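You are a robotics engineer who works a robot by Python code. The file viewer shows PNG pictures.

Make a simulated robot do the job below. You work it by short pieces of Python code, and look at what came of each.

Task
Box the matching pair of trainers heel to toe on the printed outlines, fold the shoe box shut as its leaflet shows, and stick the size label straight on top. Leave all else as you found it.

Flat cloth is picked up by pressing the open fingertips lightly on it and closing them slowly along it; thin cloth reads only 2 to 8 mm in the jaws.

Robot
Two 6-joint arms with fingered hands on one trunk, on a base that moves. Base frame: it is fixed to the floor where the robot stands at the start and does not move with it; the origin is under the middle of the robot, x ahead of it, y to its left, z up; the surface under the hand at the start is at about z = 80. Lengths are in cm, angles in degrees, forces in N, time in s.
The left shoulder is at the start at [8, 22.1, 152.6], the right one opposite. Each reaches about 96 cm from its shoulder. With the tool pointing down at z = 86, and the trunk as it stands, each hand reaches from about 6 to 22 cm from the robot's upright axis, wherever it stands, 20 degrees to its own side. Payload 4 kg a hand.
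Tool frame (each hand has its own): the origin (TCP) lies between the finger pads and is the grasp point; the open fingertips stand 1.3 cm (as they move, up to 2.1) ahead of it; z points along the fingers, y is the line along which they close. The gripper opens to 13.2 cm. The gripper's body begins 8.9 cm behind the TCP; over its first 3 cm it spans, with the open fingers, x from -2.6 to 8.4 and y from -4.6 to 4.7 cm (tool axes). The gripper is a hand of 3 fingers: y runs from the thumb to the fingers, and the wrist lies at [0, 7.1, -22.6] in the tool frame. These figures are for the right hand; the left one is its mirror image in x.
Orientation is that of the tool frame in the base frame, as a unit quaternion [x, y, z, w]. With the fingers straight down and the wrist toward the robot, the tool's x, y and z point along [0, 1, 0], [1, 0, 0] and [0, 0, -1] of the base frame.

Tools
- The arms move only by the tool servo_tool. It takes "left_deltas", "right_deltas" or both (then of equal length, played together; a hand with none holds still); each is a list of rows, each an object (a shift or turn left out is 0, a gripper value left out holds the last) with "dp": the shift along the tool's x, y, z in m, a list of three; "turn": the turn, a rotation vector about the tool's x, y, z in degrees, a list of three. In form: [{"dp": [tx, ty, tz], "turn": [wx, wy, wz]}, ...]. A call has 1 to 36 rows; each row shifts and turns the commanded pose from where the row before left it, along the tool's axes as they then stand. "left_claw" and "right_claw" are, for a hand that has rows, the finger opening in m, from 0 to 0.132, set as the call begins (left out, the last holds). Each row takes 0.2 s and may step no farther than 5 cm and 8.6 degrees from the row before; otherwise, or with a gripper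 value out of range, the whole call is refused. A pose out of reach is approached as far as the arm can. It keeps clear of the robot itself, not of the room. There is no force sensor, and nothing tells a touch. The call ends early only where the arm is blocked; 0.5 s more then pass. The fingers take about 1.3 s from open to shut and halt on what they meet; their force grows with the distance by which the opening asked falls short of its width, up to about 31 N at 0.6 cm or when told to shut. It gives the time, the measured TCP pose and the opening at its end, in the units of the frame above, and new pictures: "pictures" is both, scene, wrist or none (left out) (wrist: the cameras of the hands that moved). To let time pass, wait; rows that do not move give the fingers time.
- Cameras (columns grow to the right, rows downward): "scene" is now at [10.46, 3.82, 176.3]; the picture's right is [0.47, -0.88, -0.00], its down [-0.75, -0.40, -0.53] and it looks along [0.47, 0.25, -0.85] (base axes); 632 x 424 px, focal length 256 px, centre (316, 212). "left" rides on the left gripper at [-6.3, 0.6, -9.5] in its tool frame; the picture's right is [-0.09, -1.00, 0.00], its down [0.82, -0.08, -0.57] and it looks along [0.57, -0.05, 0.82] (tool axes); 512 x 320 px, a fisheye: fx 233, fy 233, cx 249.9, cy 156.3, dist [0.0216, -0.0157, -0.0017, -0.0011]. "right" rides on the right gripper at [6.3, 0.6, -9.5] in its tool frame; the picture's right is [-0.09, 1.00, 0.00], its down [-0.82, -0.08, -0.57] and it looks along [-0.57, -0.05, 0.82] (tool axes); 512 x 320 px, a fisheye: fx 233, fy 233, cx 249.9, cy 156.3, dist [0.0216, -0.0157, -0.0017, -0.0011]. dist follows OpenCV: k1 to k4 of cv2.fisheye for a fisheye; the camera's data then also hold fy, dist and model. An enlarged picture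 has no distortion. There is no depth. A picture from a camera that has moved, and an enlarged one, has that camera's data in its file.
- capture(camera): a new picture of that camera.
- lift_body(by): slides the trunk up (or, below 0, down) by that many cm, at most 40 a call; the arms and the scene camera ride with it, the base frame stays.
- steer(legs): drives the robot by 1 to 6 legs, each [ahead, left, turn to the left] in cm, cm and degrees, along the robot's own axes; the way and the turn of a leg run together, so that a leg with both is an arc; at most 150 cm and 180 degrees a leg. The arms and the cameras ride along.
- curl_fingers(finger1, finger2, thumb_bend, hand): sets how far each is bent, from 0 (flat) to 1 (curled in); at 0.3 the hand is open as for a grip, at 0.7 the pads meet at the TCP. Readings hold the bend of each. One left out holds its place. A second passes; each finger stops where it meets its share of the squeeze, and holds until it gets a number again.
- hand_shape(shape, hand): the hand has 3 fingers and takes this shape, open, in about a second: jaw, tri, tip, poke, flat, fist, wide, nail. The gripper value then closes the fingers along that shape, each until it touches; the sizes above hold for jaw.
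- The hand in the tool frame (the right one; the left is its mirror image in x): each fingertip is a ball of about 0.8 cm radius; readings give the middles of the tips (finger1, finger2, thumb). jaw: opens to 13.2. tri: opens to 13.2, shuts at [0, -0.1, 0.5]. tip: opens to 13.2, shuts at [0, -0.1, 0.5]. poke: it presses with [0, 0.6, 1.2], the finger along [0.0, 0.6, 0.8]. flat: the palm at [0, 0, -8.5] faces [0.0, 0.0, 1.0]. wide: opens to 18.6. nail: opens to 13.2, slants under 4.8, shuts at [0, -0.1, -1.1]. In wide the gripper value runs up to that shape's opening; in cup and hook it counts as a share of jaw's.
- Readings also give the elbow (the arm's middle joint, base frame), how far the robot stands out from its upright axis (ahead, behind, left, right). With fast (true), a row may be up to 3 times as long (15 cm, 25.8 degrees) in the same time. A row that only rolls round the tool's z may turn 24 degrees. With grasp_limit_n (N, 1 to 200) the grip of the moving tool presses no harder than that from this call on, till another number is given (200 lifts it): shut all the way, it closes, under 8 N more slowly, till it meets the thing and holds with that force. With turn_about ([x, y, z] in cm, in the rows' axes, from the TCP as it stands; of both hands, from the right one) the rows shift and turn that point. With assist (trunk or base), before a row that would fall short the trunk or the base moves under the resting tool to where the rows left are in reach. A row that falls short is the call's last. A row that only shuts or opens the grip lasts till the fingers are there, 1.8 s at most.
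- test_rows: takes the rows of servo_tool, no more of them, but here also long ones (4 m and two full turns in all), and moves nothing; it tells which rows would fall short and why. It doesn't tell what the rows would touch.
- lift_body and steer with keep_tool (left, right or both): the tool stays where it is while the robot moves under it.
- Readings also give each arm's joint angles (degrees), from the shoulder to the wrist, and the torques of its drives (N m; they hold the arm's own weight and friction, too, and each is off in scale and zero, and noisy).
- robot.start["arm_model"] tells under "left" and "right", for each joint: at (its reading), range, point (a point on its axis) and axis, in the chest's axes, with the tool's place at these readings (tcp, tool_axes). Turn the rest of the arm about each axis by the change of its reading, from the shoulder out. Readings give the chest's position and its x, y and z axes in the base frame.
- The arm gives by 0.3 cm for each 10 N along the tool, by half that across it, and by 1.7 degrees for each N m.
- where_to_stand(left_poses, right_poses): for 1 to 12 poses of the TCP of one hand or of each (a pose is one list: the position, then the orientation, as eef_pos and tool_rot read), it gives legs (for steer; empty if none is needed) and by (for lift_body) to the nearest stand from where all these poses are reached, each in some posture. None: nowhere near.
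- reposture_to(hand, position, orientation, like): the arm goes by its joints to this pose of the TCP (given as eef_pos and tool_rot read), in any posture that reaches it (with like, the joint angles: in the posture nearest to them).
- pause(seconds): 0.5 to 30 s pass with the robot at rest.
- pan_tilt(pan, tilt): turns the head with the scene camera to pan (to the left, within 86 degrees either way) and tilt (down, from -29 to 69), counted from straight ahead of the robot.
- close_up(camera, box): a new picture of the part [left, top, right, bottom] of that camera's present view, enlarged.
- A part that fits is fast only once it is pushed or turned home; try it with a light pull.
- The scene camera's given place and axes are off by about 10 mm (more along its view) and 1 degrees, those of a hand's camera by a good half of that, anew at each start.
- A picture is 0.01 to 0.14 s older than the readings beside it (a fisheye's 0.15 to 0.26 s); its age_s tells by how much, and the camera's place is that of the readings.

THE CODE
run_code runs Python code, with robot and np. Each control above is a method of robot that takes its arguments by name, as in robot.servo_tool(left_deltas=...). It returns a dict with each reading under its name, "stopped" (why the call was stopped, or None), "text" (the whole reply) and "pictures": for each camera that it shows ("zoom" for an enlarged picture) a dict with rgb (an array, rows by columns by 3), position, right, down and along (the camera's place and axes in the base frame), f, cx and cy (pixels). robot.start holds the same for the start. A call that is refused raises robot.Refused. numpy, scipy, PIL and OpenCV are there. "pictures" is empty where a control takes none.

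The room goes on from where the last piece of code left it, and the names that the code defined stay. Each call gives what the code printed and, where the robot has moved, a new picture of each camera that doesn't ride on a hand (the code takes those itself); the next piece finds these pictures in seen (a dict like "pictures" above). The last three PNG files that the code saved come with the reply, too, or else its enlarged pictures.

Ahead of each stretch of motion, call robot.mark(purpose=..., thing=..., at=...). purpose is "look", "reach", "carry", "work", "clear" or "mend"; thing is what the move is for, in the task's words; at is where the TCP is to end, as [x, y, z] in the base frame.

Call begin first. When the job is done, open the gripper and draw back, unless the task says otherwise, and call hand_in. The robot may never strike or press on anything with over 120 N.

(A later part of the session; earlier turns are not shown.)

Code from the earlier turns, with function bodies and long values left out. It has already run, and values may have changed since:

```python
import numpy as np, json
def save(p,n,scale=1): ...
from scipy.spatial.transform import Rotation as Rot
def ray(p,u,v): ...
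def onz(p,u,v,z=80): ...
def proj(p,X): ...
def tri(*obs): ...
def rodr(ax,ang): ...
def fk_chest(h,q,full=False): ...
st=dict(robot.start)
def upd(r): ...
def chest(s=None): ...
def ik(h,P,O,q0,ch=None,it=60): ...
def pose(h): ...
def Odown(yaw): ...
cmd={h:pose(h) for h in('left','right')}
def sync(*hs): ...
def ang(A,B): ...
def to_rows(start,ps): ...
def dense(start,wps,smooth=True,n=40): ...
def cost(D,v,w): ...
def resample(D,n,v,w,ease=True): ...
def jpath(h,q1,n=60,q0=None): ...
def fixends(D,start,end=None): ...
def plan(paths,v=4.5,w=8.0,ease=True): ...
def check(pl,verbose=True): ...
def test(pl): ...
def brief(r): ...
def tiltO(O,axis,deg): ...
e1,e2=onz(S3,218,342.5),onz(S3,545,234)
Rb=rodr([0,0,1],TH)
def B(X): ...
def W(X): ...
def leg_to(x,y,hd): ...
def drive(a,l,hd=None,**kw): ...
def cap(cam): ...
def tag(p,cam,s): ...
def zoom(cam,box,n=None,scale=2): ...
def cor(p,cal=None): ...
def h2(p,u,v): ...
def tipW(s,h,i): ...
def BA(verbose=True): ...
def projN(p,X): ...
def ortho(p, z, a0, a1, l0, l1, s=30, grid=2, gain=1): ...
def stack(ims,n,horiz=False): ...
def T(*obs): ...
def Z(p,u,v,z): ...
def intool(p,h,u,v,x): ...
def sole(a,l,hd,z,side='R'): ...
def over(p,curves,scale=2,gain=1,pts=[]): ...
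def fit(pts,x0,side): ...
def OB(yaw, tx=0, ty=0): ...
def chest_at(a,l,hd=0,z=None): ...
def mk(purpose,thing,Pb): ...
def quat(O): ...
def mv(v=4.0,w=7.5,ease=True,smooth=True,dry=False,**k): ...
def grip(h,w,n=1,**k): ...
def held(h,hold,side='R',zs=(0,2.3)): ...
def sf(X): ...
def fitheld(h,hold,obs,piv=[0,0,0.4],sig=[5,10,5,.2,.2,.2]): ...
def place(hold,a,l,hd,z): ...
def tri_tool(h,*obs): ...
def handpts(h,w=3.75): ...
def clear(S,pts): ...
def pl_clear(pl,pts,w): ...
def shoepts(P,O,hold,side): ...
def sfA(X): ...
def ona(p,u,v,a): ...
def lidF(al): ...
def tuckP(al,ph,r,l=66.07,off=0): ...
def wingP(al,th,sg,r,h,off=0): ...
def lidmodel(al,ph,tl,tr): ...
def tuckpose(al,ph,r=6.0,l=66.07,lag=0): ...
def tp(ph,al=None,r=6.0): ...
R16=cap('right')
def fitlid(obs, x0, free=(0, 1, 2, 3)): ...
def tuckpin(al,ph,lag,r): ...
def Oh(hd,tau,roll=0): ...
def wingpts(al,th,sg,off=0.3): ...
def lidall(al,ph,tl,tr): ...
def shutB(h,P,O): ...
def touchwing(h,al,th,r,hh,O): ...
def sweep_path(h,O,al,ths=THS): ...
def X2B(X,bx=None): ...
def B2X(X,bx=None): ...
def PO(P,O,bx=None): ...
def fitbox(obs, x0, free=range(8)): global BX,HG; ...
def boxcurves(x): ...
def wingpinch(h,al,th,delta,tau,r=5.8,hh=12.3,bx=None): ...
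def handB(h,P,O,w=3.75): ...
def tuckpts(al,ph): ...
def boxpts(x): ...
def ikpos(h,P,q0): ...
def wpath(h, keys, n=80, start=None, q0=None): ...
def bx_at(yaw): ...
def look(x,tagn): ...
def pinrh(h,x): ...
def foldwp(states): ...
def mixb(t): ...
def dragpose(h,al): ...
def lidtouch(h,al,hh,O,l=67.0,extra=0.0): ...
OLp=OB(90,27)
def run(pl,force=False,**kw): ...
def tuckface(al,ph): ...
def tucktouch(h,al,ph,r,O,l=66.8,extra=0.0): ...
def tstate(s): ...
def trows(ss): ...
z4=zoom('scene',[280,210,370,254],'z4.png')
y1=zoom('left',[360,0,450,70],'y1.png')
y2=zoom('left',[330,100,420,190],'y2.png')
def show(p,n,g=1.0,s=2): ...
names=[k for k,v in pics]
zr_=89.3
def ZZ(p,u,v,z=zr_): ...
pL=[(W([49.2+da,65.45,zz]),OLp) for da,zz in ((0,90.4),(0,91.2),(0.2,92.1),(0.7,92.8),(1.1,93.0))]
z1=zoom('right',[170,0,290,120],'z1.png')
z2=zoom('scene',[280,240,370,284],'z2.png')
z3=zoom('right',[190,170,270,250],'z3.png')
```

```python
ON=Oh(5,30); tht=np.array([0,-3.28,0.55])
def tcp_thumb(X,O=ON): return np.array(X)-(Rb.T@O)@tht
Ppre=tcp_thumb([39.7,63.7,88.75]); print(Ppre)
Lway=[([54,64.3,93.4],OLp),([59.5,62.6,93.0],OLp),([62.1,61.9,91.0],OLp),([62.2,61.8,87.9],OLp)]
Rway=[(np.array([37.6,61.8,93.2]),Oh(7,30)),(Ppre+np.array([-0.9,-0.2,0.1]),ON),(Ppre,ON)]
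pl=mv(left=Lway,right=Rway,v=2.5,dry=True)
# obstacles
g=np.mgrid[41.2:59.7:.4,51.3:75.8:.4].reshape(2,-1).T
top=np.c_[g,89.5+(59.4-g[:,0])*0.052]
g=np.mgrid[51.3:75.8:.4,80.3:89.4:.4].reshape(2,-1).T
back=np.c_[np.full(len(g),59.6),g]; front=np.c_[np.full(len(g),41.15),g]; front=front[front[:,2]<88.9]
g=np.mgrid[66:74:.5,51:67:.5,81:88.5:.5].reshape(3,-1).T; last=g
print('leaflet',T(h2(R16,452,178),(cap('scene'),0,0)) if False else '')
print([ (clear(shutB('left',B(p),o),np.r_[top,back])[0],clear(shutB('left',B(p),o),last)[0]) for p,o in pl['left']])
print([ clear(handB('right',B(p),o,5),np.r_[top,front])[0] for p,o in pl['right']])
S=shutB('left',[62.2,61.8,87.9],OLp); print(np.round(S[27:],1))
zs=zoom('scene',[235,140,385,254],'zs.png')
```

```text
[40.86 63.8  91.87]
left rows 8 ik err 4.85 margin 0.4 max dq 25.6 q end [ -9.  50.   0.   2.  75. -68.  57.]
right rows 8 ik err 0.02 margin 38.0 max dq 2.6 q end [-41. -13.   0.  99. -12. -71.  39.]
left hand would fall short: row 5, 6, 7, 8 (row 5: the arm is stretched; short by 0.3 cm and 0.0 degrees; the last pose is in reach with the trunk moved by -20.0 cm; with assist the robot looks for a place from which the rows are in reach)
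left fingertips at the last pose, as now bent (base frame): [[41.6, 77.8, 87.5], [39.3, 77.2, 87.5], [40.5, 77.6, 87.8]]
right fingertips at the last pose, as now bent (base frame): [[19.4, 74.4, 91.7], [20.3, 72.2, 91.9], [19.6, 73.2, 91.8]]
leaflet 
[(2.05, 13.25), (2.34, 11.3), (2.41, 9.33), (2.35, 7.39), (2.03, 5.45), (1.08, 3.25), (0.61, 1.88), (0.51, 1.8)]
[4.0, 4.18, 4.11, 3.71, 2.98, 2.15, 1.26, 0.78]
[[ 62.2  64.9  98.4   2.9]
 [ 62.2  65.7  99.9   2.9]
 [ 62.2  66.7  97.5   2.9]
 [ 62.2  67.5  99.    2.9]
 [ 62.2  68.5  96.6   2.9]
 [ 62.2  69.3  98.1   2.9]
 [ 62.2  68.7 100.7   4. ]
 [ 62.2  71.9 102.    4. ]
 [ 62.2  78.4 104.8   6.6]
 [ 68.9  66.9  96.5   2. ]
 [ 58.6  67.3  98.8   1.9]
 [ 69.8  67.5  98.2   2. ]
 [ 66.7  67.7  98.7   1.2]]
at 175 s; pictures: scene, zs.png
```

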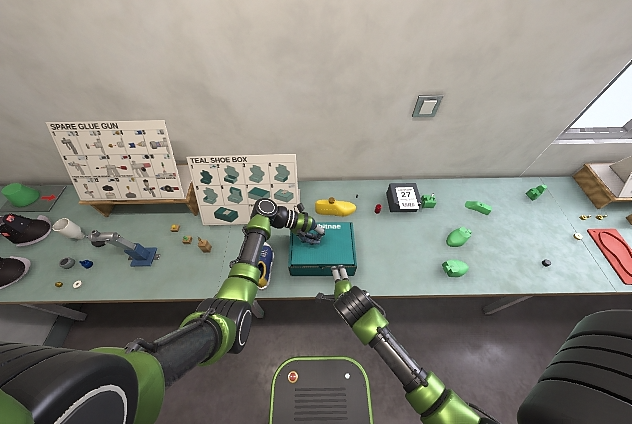

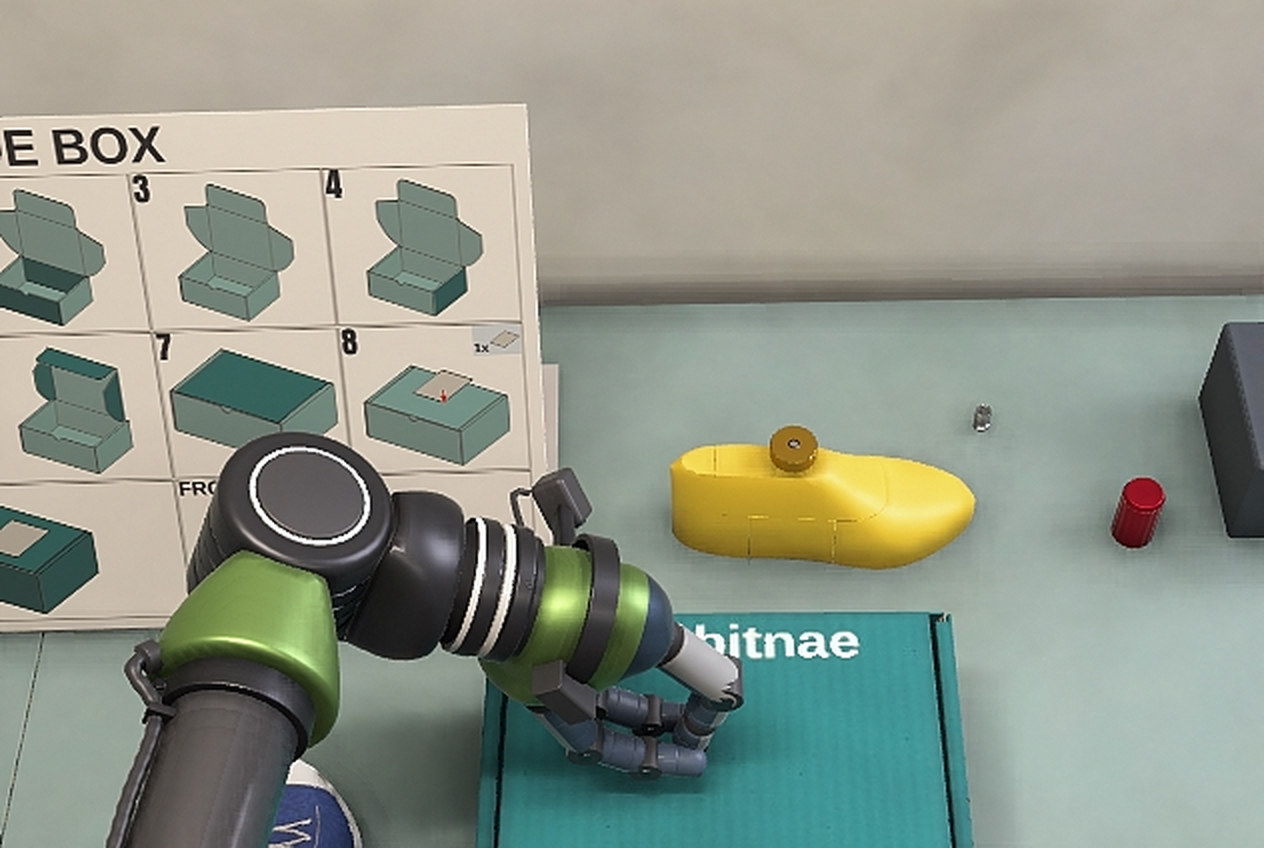

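```python
g=np.mgrid[51.3:75.8:.1,80.3:89.3:.3].reshape(2,-1).T
back=np.c_[np.full(len(g),59.58),g]; ll=np.arange(51.3,75.8,.05); edge=np.c_[np.full(len(ll),59.5),ll,np.full(len(ll),89.4)]
for tx,ty in ((27,-22),(20,-18),(15,-18),(12,-15),(20,-24)):
    O=OB(90,tx,ty)
    for a in np.arange(63,58,-0.02):
        S=shutB('left',[a,61.6,88.2],O); c,i=clear(S[:27],np.r_[back,edge])
        if c<=0: break
    q,e=ik('left',W([a+0.7,61.6,88.2]),O,st['left_joint angles'],it=200)
    print(tx,ty,round(a,2),i,np.round(S[i],2),round(e,2),q.round(),clear(S[27:],top))
```

```text
27 -22 63.0 15 [60.07 67.54 89.72  0.95] 0.41 [-11.  44.   0.   8.  91. -55.  36.] (3.79, 4)
20 -18 62.56 14 [60.25 66.42 89.87  0.89] 0.02 [-12.  41.   0.  18.  77. -54.  51.] (4.75, 4)
15 -18 62.3 13 [60.33 65.35 89.44  0.84] 0.01 [-14.  37.   0.  29.  67. -52.  62.] (5.17, 4)
12 -15 62.12 13 [60.27 65.3  89.73  0.84] 0.01 [-15.  39.   0.  25.  63. -53.  65.] (5.57, 4)
20 -24 63.0 14 [60.37 66.34 89.63  0.89] 0.01 [-13.  34.   0.  29.  77. -51.  51.] (4.34, 4)
at 175 s; pictures: none, as the robot has not moved
```

```python
OBr=OB(90,15,-18)
Lway=[([54.5,63.8,93.3],OB(90,23,-6)),([60,61.4,92.6],OB(90,18,-14)),([63.0,60.2,90.4],OBr),([62.9,60.0,88.4],OBr),([62.45,60.0,88.2],OBr)]
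pl=mv(left=Lway,right=Rway,v=2.2,dry=True)
print([ (clear(shutB('left',B(p),o),np.r_[top,back,edge])[0],clear(shutB('left',B(p),o),last)[0]) for p,o in pl['left']])
print([ clear(handB('right',B(p),o,5),np.r_[top,front])[0] for p,o in pl['right']])
print([ clear(shutB('right',B(p),o),np.r_[top,front])[0] for p,o in pl['right']])
```

```text
left rows 9 ik err 0.02 margin 27.7 max dq 9.5 q end [-16.  36.   0.  30.  67. -51.  63.]
right rows 9 ik err 0.02 margin 37.9 max dq 2.3 q end [-41. -13.   0.  99. -12. -71.  39.]
every row is in reach
left fingertips at the last pose, as now bent (base frame): [[42.4, 76.4, 88.1], [40.3, 75.6, 87.5], [41.3, 76.0, 88.0]]
right fingertips at the last pose, as now bent (base frame): [[19.4, 74.4, 91.7], [20.3, 72.1, 91.9], [19.6, 73.1, 91.8]]
[(1.96, 13.34), (2.14, 11.57), (2.18, 9.82), (2.05, 8.09), (1.77, 6.39), (1.28, 4.67), (1.47, 2.77), (0.72, 1.25), (0.05, 1.53)]
[3.98, 4.16, 4.16, 3.93, 3.43, 2.73, 1.99, 1.2, 0.78]
[3.72, 3.68, 3.5, 3.08, 2.46, 1.77, 1.13, 0.7, 0.5]
at 178 s; pictures: scene
```

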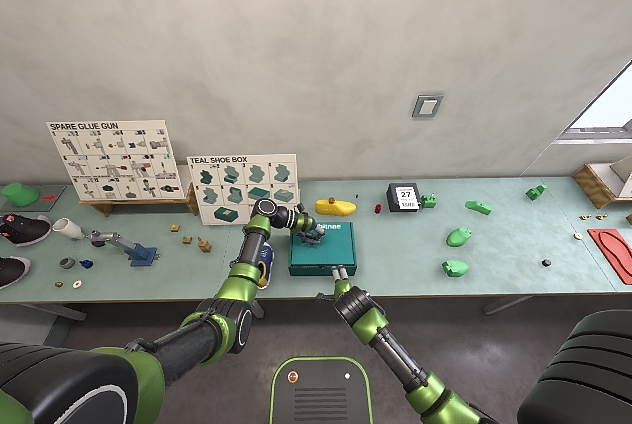

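```python
mk('mend','shoe box: brace the back wall, thumb to the notch',[62.45,60.0,88.2])
r=mv(left=Lway,right=Rway,v=1.9,right_claw=0.05)
print(st['right_fingertips'],st['right_joint torques'],st['left_joint torques'])
R=cap('right'); show(R,'a.png',1.3)
L=cap('left'); show(L,'b.png',1.2)
zs=zoom('scene',[235,170,385,284],'c.png')
```

```text
t 181.3 stopped None | l: [41.24 76.04 88.23] err [ 0.01 -0.12  0.03] 0.4deg w 0.0 | r: [19.52 73.03 91.77] err [ 0.01 -0.18 -0.1 ] 0.1deg w 4.99 | chest z 152.59
[[1.22, 3.32, 0.56], [-1.16, 3.25, 0.51], [0.02, -3.36, 0.39]] [-1.06, 6.37, -0.71, 10.78, 0.12, 0.5, 0.0] [-0.69, 19.18, 1.04, 4.08, 0.63, 0.04, -0.2]
at 181 s; pictures: scene, a.png, b.png, c.png
```

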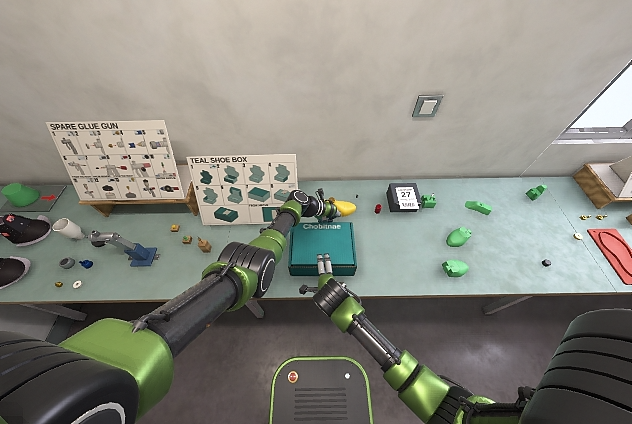

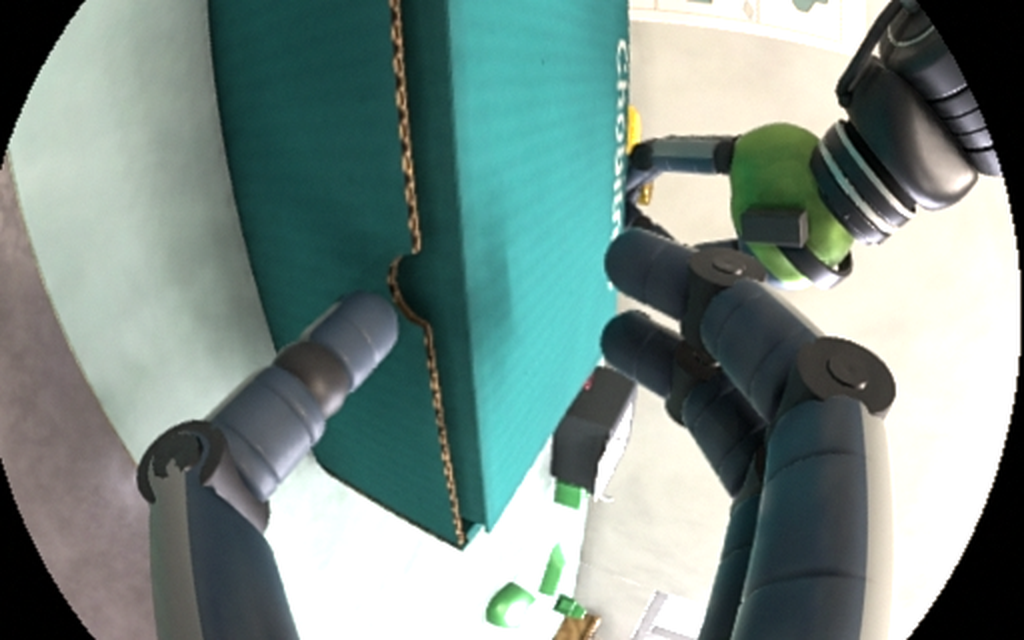

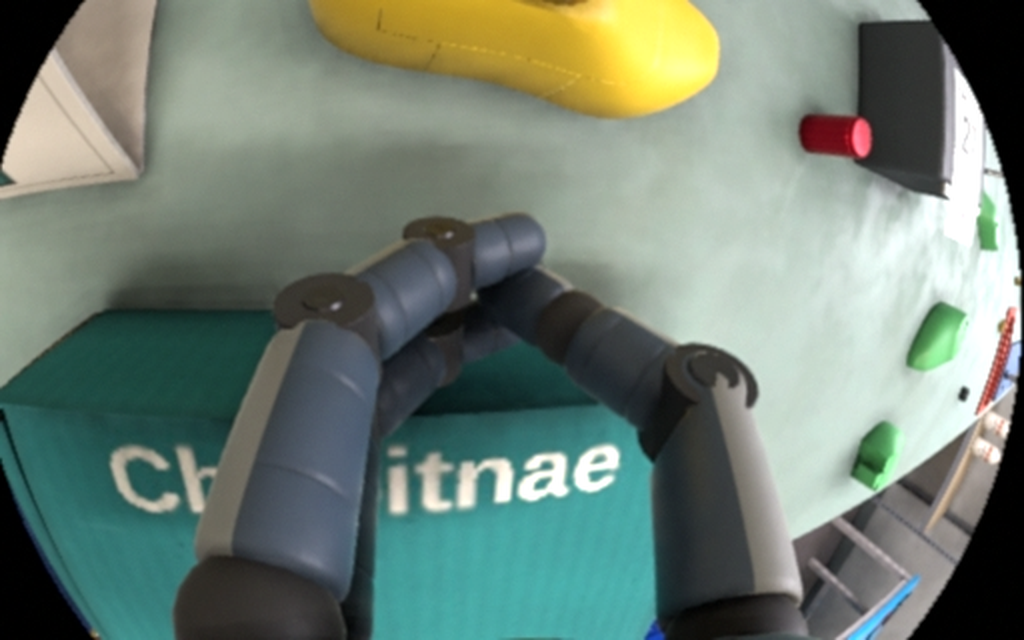

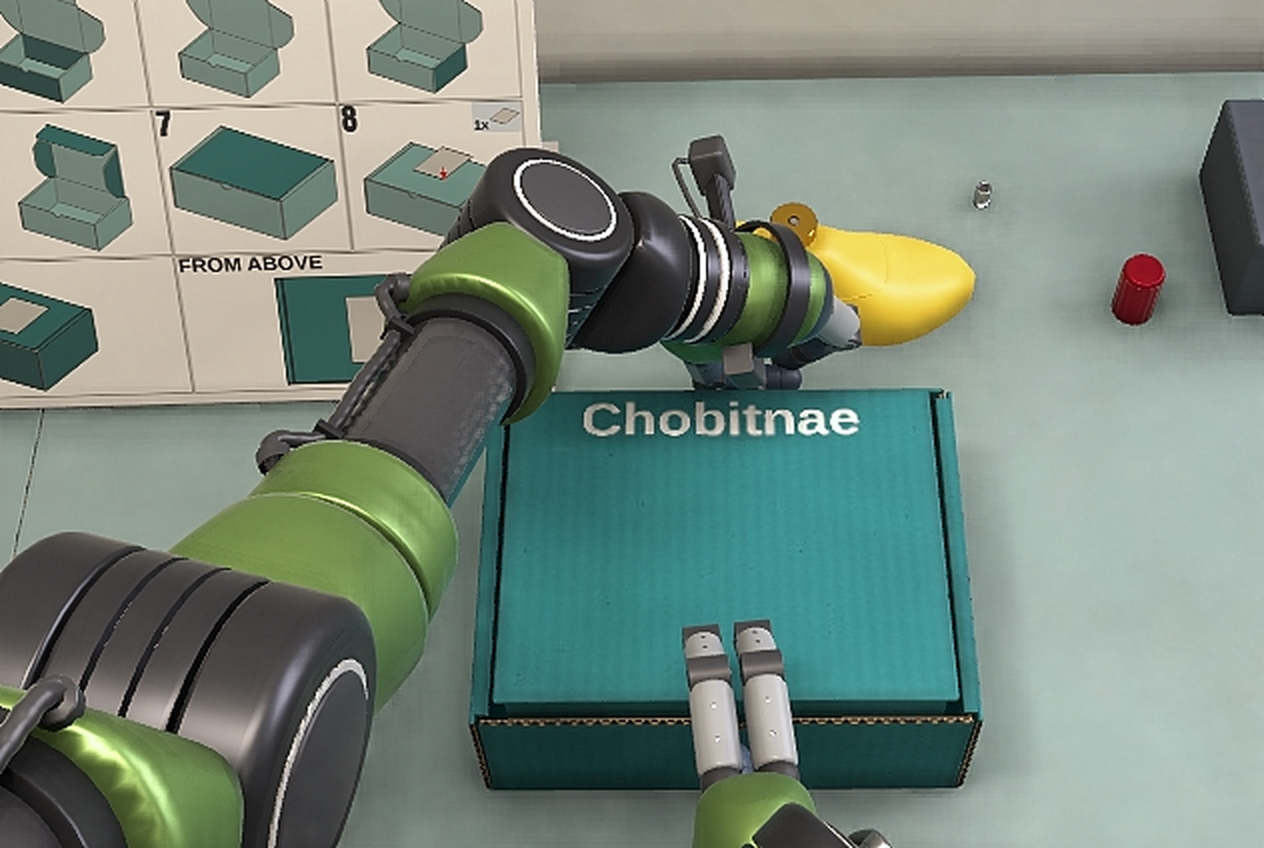

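```python
n0=zoom('right',[160,110,240,190],'a.png')
e0=zoom('right',[215,235,265,285],'b.png')
b0=zoom('left',[150,130,290,250],'c.png')
print(R['age_s'] if 'age_s' in R else R.keys())
```

```text
0.222
at 181 s; pictures: a.png, b.png, c.png
```

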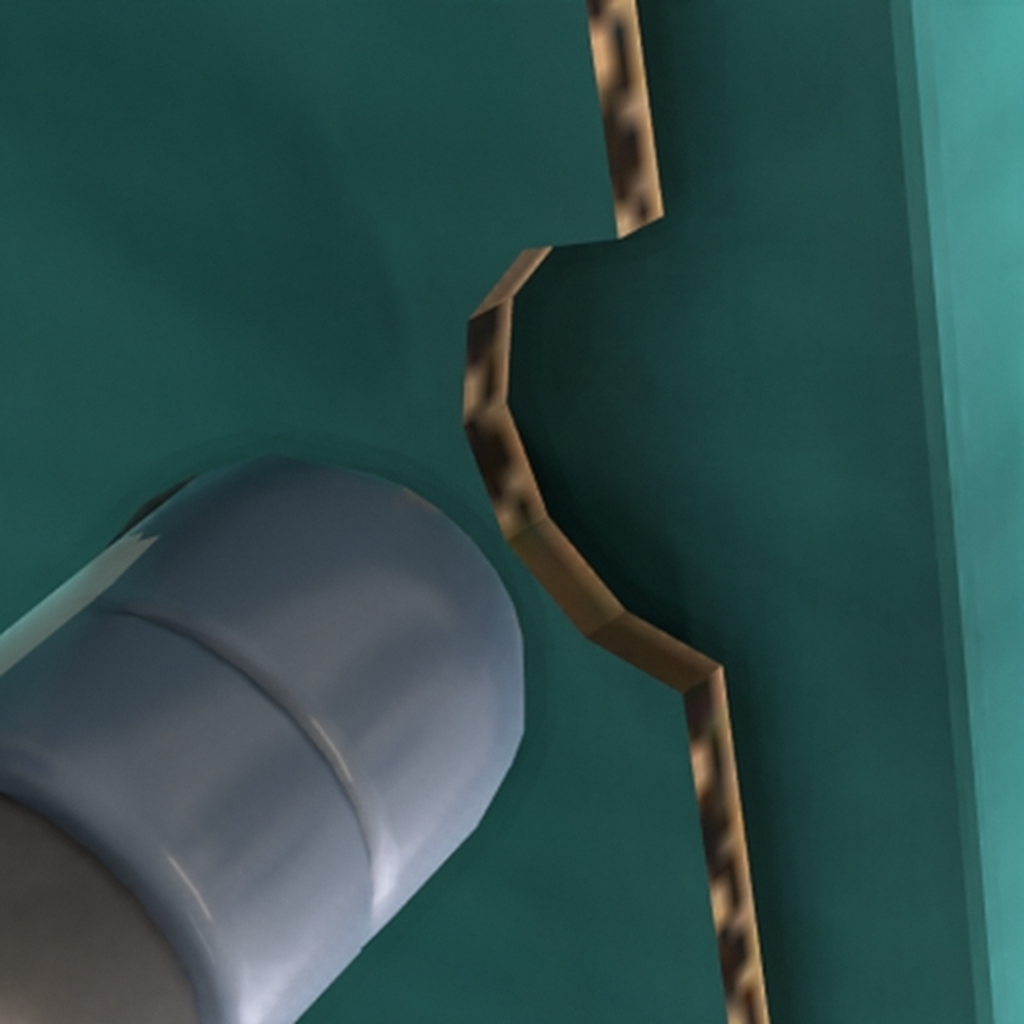

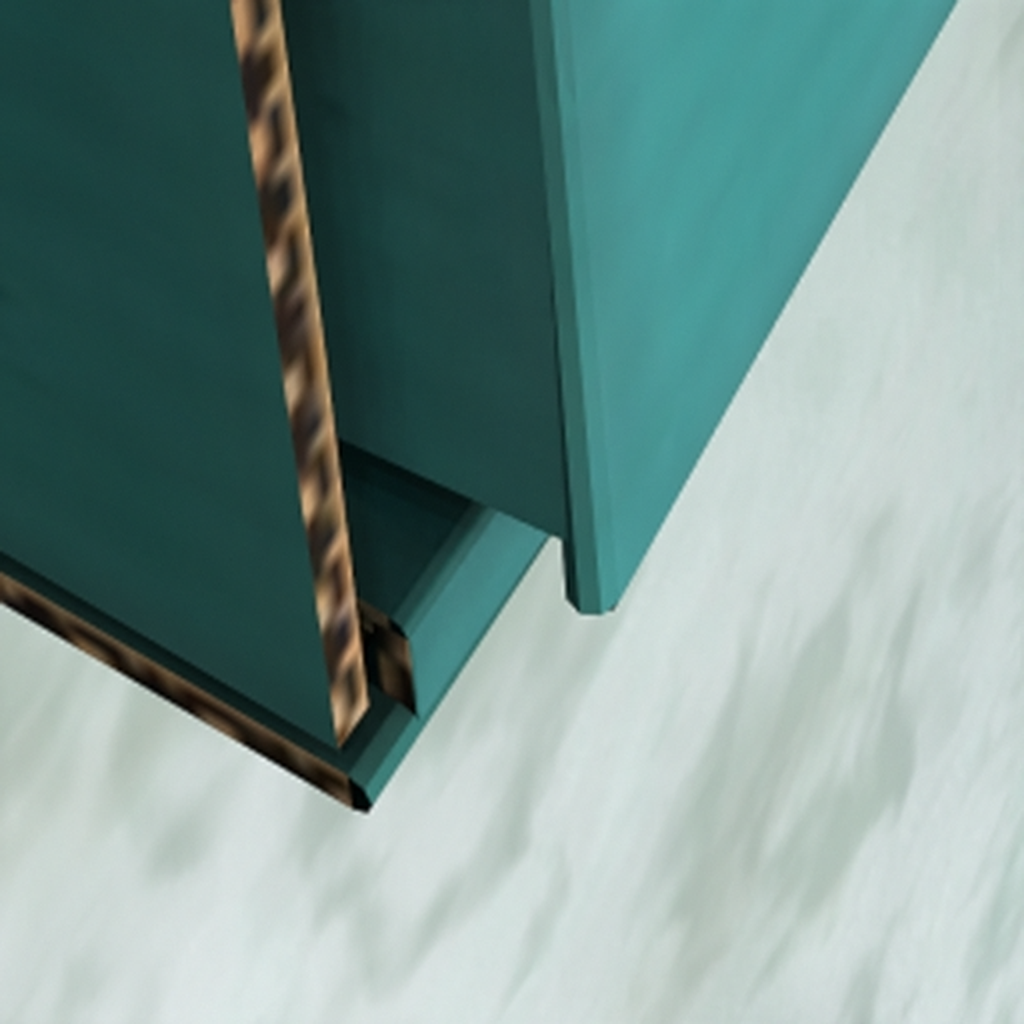

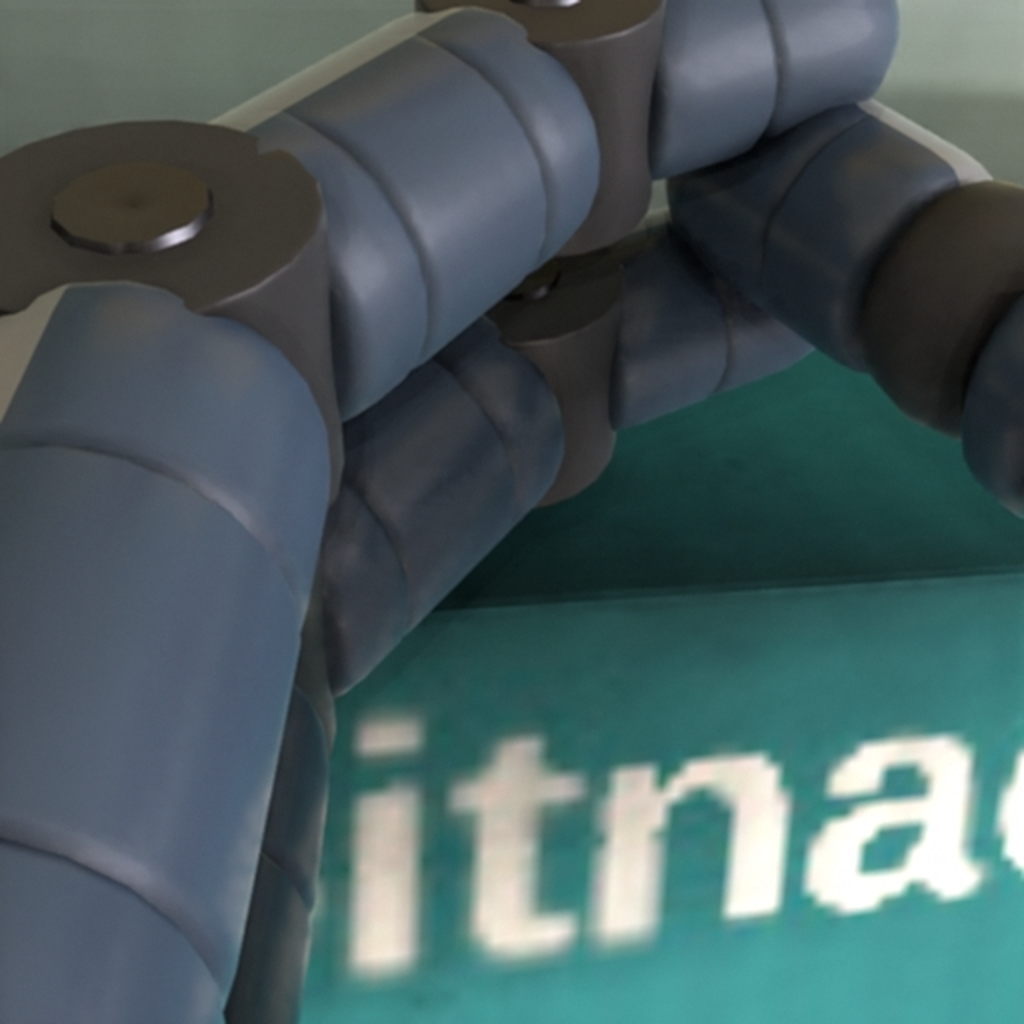

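```python
for n,a,b in [('L out',(367,432),(620,238)),('L in',(390,432),(663,215)),('R out',(396,712),(685,694)),('R in',(416,709),(723,668)),('B out',(288,571),(463,424)),('B in',(309,574),(506,403))]:
    print(n,T(h2(z1,*a),h2(n0,*b)),T(h2(n0,*b),h2(z2,*{'L out':(556,496),'L in':(556,488),'R out':(638,495),'R in':(638,486),'B out':(597,515),'B in':(597,507)}[n])))
def PL(p,u,v,l):
    o,d=ray(cor(p),*h2(p,u,v)[1:]); o=B(o); d=Rb.T@d; return o+d*(l-o[1])/d[1]
def ang(p,q1,q2,l):
    A=PL(p,*q1,l); C=PL(p,*q2,l); return np.round(A,2),np.round(C,2),round(np.degrees(np.arctan2(C[0]-A[0],A[2]-C[2])),1)
print('flap',ang(e0,(562,541),(342,438),53.15)); print('wall',ang(e0,(340,748),(0,550),51.85))
P,O=pose('right'); print('thumb',B(P+O@np.array(st['right_fingertips'][2])))
o,d=ray(cor(n0),*h2(n0,300,680)[1:]); X=P+O@np.array(st['right_fingertips'][2]); print('thumb px',[2*x for x in projN(cor(n0),X)], 'r px',2*n0['f']*0.8/np.linalg.norm(X-o))
```

```text
L out (array([40.53, 64.79, 89.36]), [0.05, 0.05]) (array([41.17, 64.65, 88.98]), [0.18, 0.18])
L in (array([40.81, 64.79, 89.37]), [0.05, 0.05]) (array([41.39, 64.66, 89.03]), [0.16, 0.16])
R out (array([40.49, 62.59, 89.39]), [0.04, 0.04]) (array([40.94, 62.56, 89.3 ]), [0.27, 0.27])
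R in (array([40.76, 62.58, 89.4 ]), [0.04, 0.04]) (array([41.19, 62.55, 89.31]), [0.25, 0.25])
B out (array([40.47, 63.73, 88.32]), [0.04, 0.04]) (array([40.99, 63.61, 88.03]), [0.2, 0.2])
B in (array([40.79, 63.68, 88.27]), [0.05, 0.05]) (array([41.21, 63.62, 88.08]), [0.18, 0.18])
flap (array([41.12, 53.15, 90.31]), array([41.06, 53.15, 89.13]), np.float64(-3.0))
wall (array([40.42, 51.85, 89.42]), array([40.42, 51.85, 87.36]), np.float64(0.0))
thumb [39.47 63.52 88.67]
thumb px [np.float64(360.00102329851063), np.float64(579.1340152966393)] r px 182.5641862595997
at 181 s; pictures: none, as the robot has not moved
```

```python
f0=zoom('right',[90,0,250,280],'a.png')
print([np.round(Z(*h2(R,u,v),80.25),2) for u,v in [(209,10),(232,200),(270,335),(320,468)]])
print([np.round(Z(*h2(L,u,v),80.25),2) for u,v in [(105,311),(260,311)]],[np.round(Z(*h2(L,u,v),89.45),2) for u,v in [(20,408),(210,420),(590,404)]])
print([np.round(Z(*h2(zs,u,v),80.25),2) for u,v in [(490,788),(962,785)]])
def PA(p,u,v,a):
    o,d=ray(cor(p),*h2(p,u,v)[1:]); o=B(o); d=Rb.T@d; return np.round(o+d*(a-o[0])/d[0],2)
for a in (40.5,40.8,41.1): print(a,PA(n0,620,238,a),PA(n0,685,694,a),PA(n0,463,424,a))
```

```text
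[array([40.79, 72.95, 80.25]), array([40.52, 65.64, 80.25]), array([40.54, 59.63, 80.25]), array([40.51, 51.29, 80.25])]
[array([59.29, 75.63, 80.25]), array([59.2 , 67.91, 80.25])] [array([59.48, 73.89, 89.45]), array([59.43, 67.47, 89.45]), array([59.38, 57.53, 89.45])]
[array([41.45, 75.84, 80.25]), array([41.19, 51.42, 80.25])]
40.5 [40.5  64.82 89.45] [40.5  62.6  89.44] [40.5  63.72 88.34]
40.8 [40.8  64.66 89.17] [40.8  62.35 89.16] [40.8  63.52 88.02]
41.1 [41.1  64.49 88.89] [41.1  62.1  88.88] [41.1  63.31 87.7 ]
at 181 s; pictures: a.png
```

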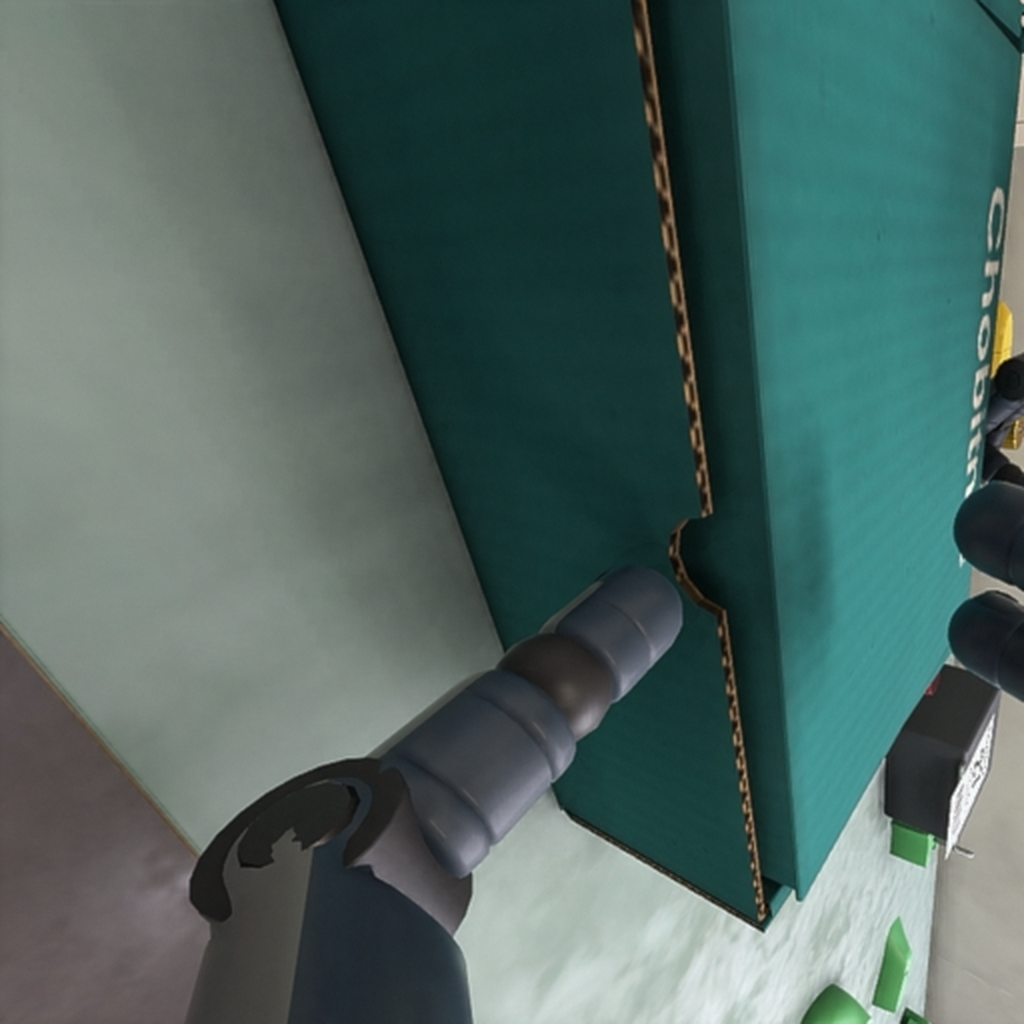

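```python
P0=B(cmd['right'][0])
pR=[(W(P0+np.array(o)),ON) for o in [(0.1,0.2,0.4),(0.45,0.3,0.58),(0.9,0.3,0.6),(1.25,0.3,0.6),(1.45,0.3,0.6)]]
mk('mend','tuck flap: press it inward through the notch',B(pR[-1][0]))
r=run({'right':pR})
def watch():
    global n1,e1
    n1=zoom('right',[160,110,240,190],'a.png'); e1=zoom('right',[215,235,265,285],'b.png')
    P,O=pose('right'); print('thumb',B(P+O@np.array(st['right_fingertips'][2])),st['right_fingertips'][2],'tq R',st['right_joint torques'],'L',st['left_joint torques'],B(pose('left')[0]))
watch()
```

```text
Traceback (most recent call last):
  File "code113", line 4, in <module>
    r=run({'right':pR})
  File "code78", line 10, in run
    brief(r)
    ~~~~~^^^
  File "code7", line 58, in brief
    print('t',r.get('clock'),'stopped',r['stopped'],'|',*[f"{h[0]}: {np.array(st[h+'_eef_pos'])} err {np.array(st[h+'_eef_pos'])-cmd[h][0]} {ang(cmd[h][1],pose(h)[1]):.1f}deg w {st[h+'_gripper_width']} |" for h in('left','right')],'chest z',st['chest position'][2])
                                                                                                                                             ~~~^^^^^^^^^^^^^^^^^^^^^^
TypeError: ang() missing 2 required positional arguments: 'q2' and 'l'
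at 183 s; pictures: scene
```

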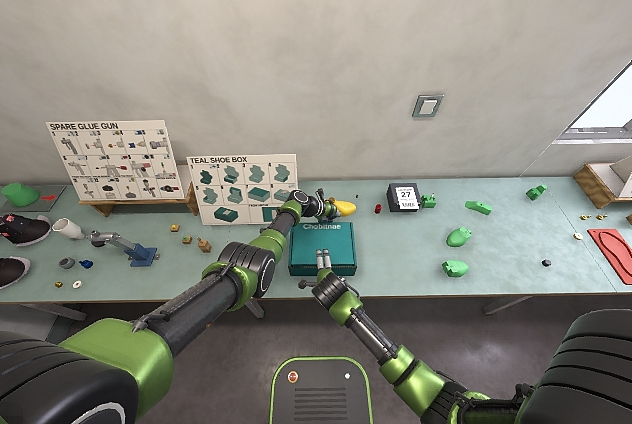

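```python
fang=ang
def ang(A,C): return np.degrees(np.linalg.norm(Rot.from_matrix(A.T@C).as_rotvec()))
import types,dis
used=set()
for k,v in list(globals().items()):
    if isinstance(v,types.FunctionType) and v.__globals__ is globals():
        def names(c):
            s={i.argval for i in dis.get_instructions(c) if i.opname=='LOAD_GLOBAL'}
            for k_ in c.co_consts:
                if isinstance(k_,types.CodeType): s|=names(k_)
            return s
        used|=names(v.__code__)
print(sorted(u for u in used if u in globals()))
brief(st)
def watch():
    global n1,e1
    n1=zoom('right',[160,110,240,190],'a.png'); e1=zoom('right',[215,235,265,285],'b.png')
    P,O=pose('right'); print('thumb',B(P+O@np.array(st['right_fingertips'][2])),st['right_fingertips'][2],'tq R',st['right_joint torques'],'L',st['left_joint torques'],B(pose('left')[0]))
watch()
```

```text
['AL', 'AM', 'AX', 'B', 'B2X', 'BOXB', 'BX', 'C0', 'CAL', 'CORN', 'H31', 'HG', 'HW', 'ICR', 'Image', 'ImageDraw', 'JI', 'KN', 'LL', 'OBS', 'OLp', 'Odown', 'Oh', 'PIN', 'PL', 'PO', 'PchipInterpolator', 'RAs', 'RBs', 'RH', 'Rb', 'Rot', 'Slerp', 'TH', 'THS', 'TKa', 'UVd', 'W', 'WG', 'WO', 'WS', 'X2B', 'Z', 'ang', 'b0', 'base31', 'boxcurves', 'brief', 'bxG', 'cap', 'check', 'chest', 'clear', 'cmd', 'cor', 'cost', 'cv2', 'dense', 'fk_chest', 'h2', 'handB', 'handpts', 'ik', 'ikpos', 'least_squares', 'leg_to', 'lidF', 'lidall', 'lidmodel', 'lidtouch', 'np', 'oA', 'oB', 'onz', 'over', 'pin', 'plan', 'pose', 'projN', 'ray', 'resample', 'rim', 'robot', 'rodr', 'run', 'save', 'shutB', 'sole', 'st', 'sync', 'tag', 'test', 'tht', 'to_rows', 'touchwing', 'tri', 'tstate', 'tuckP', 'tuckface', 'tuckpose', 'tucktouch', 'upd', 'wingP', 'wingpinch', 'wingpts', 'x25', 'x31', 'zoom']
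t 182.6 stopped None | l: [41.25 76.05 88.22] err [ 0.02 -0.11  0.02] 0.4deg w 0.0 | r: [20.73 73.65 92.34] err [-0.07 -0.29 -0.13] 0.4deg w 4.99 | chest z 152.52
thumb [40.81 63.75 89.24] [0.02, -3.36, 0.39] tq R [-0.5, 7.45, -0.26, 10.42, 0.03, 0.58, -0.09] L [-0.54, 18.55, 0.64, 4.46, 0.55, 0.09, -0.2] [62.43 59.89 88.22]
at 183 s; pictures: a.png, b.png
```

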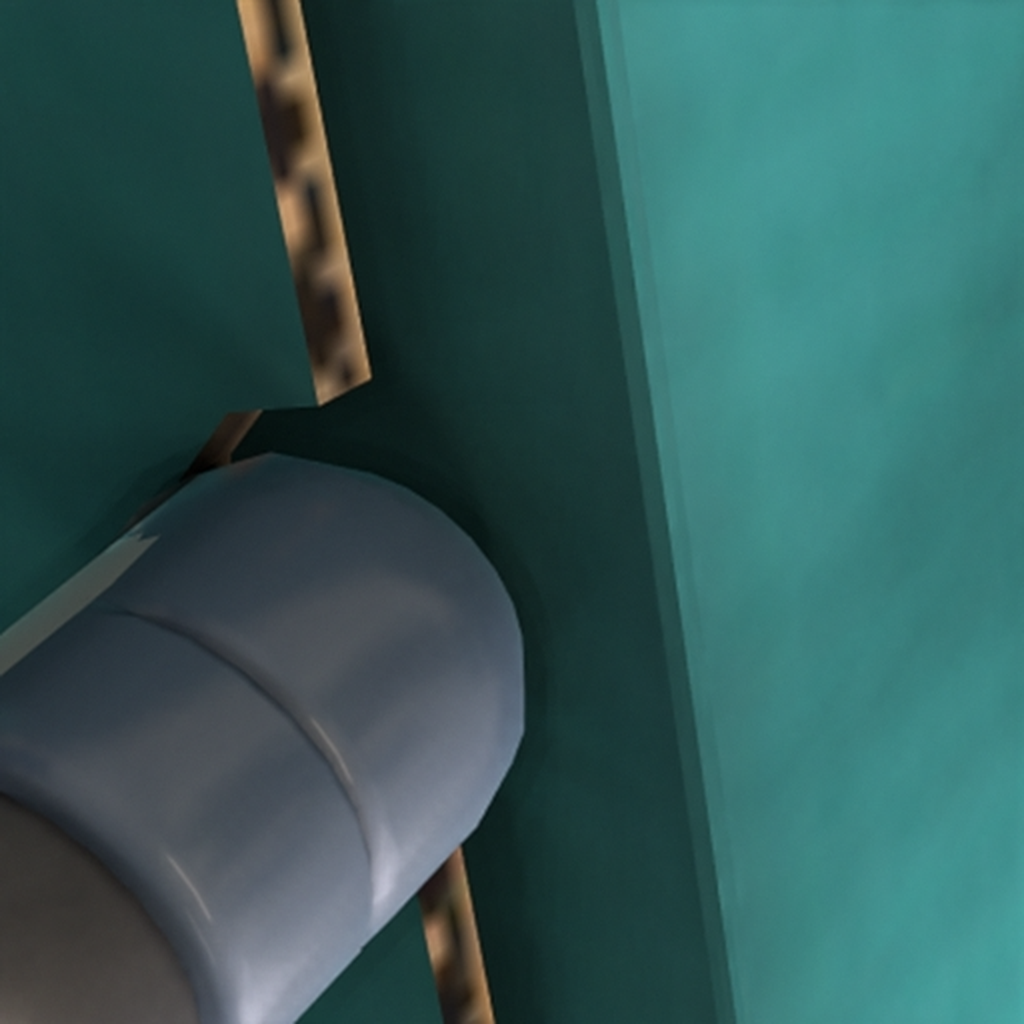

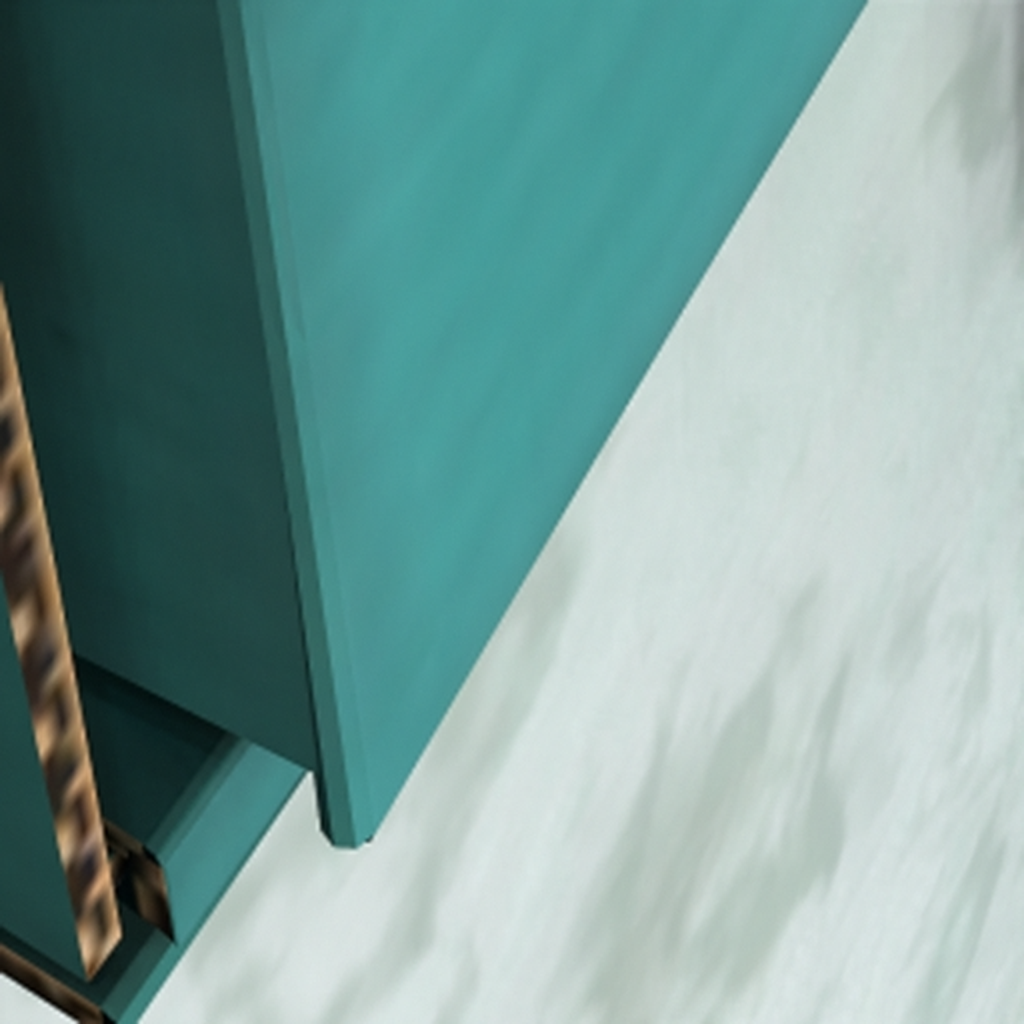

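```python
print('flap',fang(e1,(313,773),(74,654),53.15), 'wall corner',PL(e1,90,982,51.85), 'before',PL(e0,340,748,51.85))
print(PA(n1,320,405,40.5),np.round(Z(*h2(n1,320,405),89.42),2))
b1=zoom('left',[150,130,290,250],'c.png')
```

```text
flap (array([41.29, 53.15, 90.32]), array([41.21, 53.15, 89.05]), np.float64(-3.6)) wall corner [40.59 51.85 89.43] before [40.42 51.85 89.42]
[40.5  64.88 89.72] [40.75 64.71 89.42]
at 183 s; pictures: c.png
```

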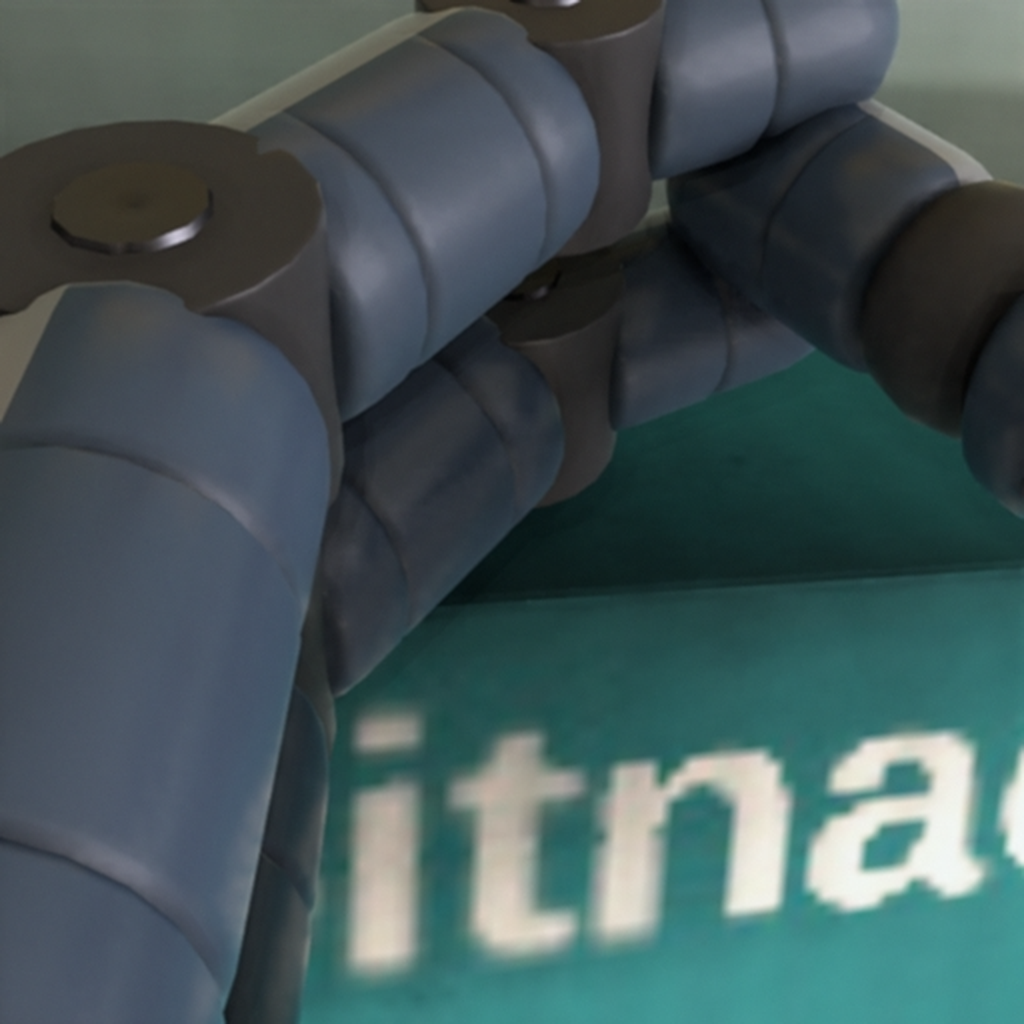

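```python
def squeeze(dr,dl,dz=0):
    PR=B(cmd['right'][0]); PLf=B(cmd['left'][0])
    r=run({'right':[(W(PR+np.array([dr,0,dz])*s),ON) for s in (.5,1)],'left':[(W(PLf-np.array([dl,0,0])*s),OBr) for s in (.5,1)]})
def watch():
    global n1,e1
    n1=zoom('right',[160,110,240,190],'a.png'); e1=zoom('right',[205,245,255,295],'b.png')
    P,O=pose('right'); print('thumb',B(P+O@np.array(st['right_fingertips'][2])),st['right_fingertips'][2],'tq R',st['right_joint torques'],'L',st['left_joint torques'],B(pose('left')[0]),st['left_fingertips'])
squeeze(0.3,0.3); watch()
```

```text
t 183.4 stopped None | l: [41.16 75.94 88.12] err [ 0.21 -0.12 -0.08] 0.7deg w 0.0 | r: [20.81 73.68 92.46] err [-0.28 -0.35 -0.01] 0.4deg w 5.05 | chest z 152.53
thumb [40.84 63.79 89.27] [0.06, -3.46, 0.41] tq R [0.3, 8.85, -0.62, 11.37, -0.32, 0.66, 0.0] L [-1.37, 16.95, 0.55, 2.88, 0.49, -0.83, 0.24] [62.31 59.82 88.12] [[-1.22, 0.03, 0.39], [1.17, 0.17, 0.26], [0.02, -0.02, 0.1]]
at 183 s; pictures: scene, a.png, b.png
```

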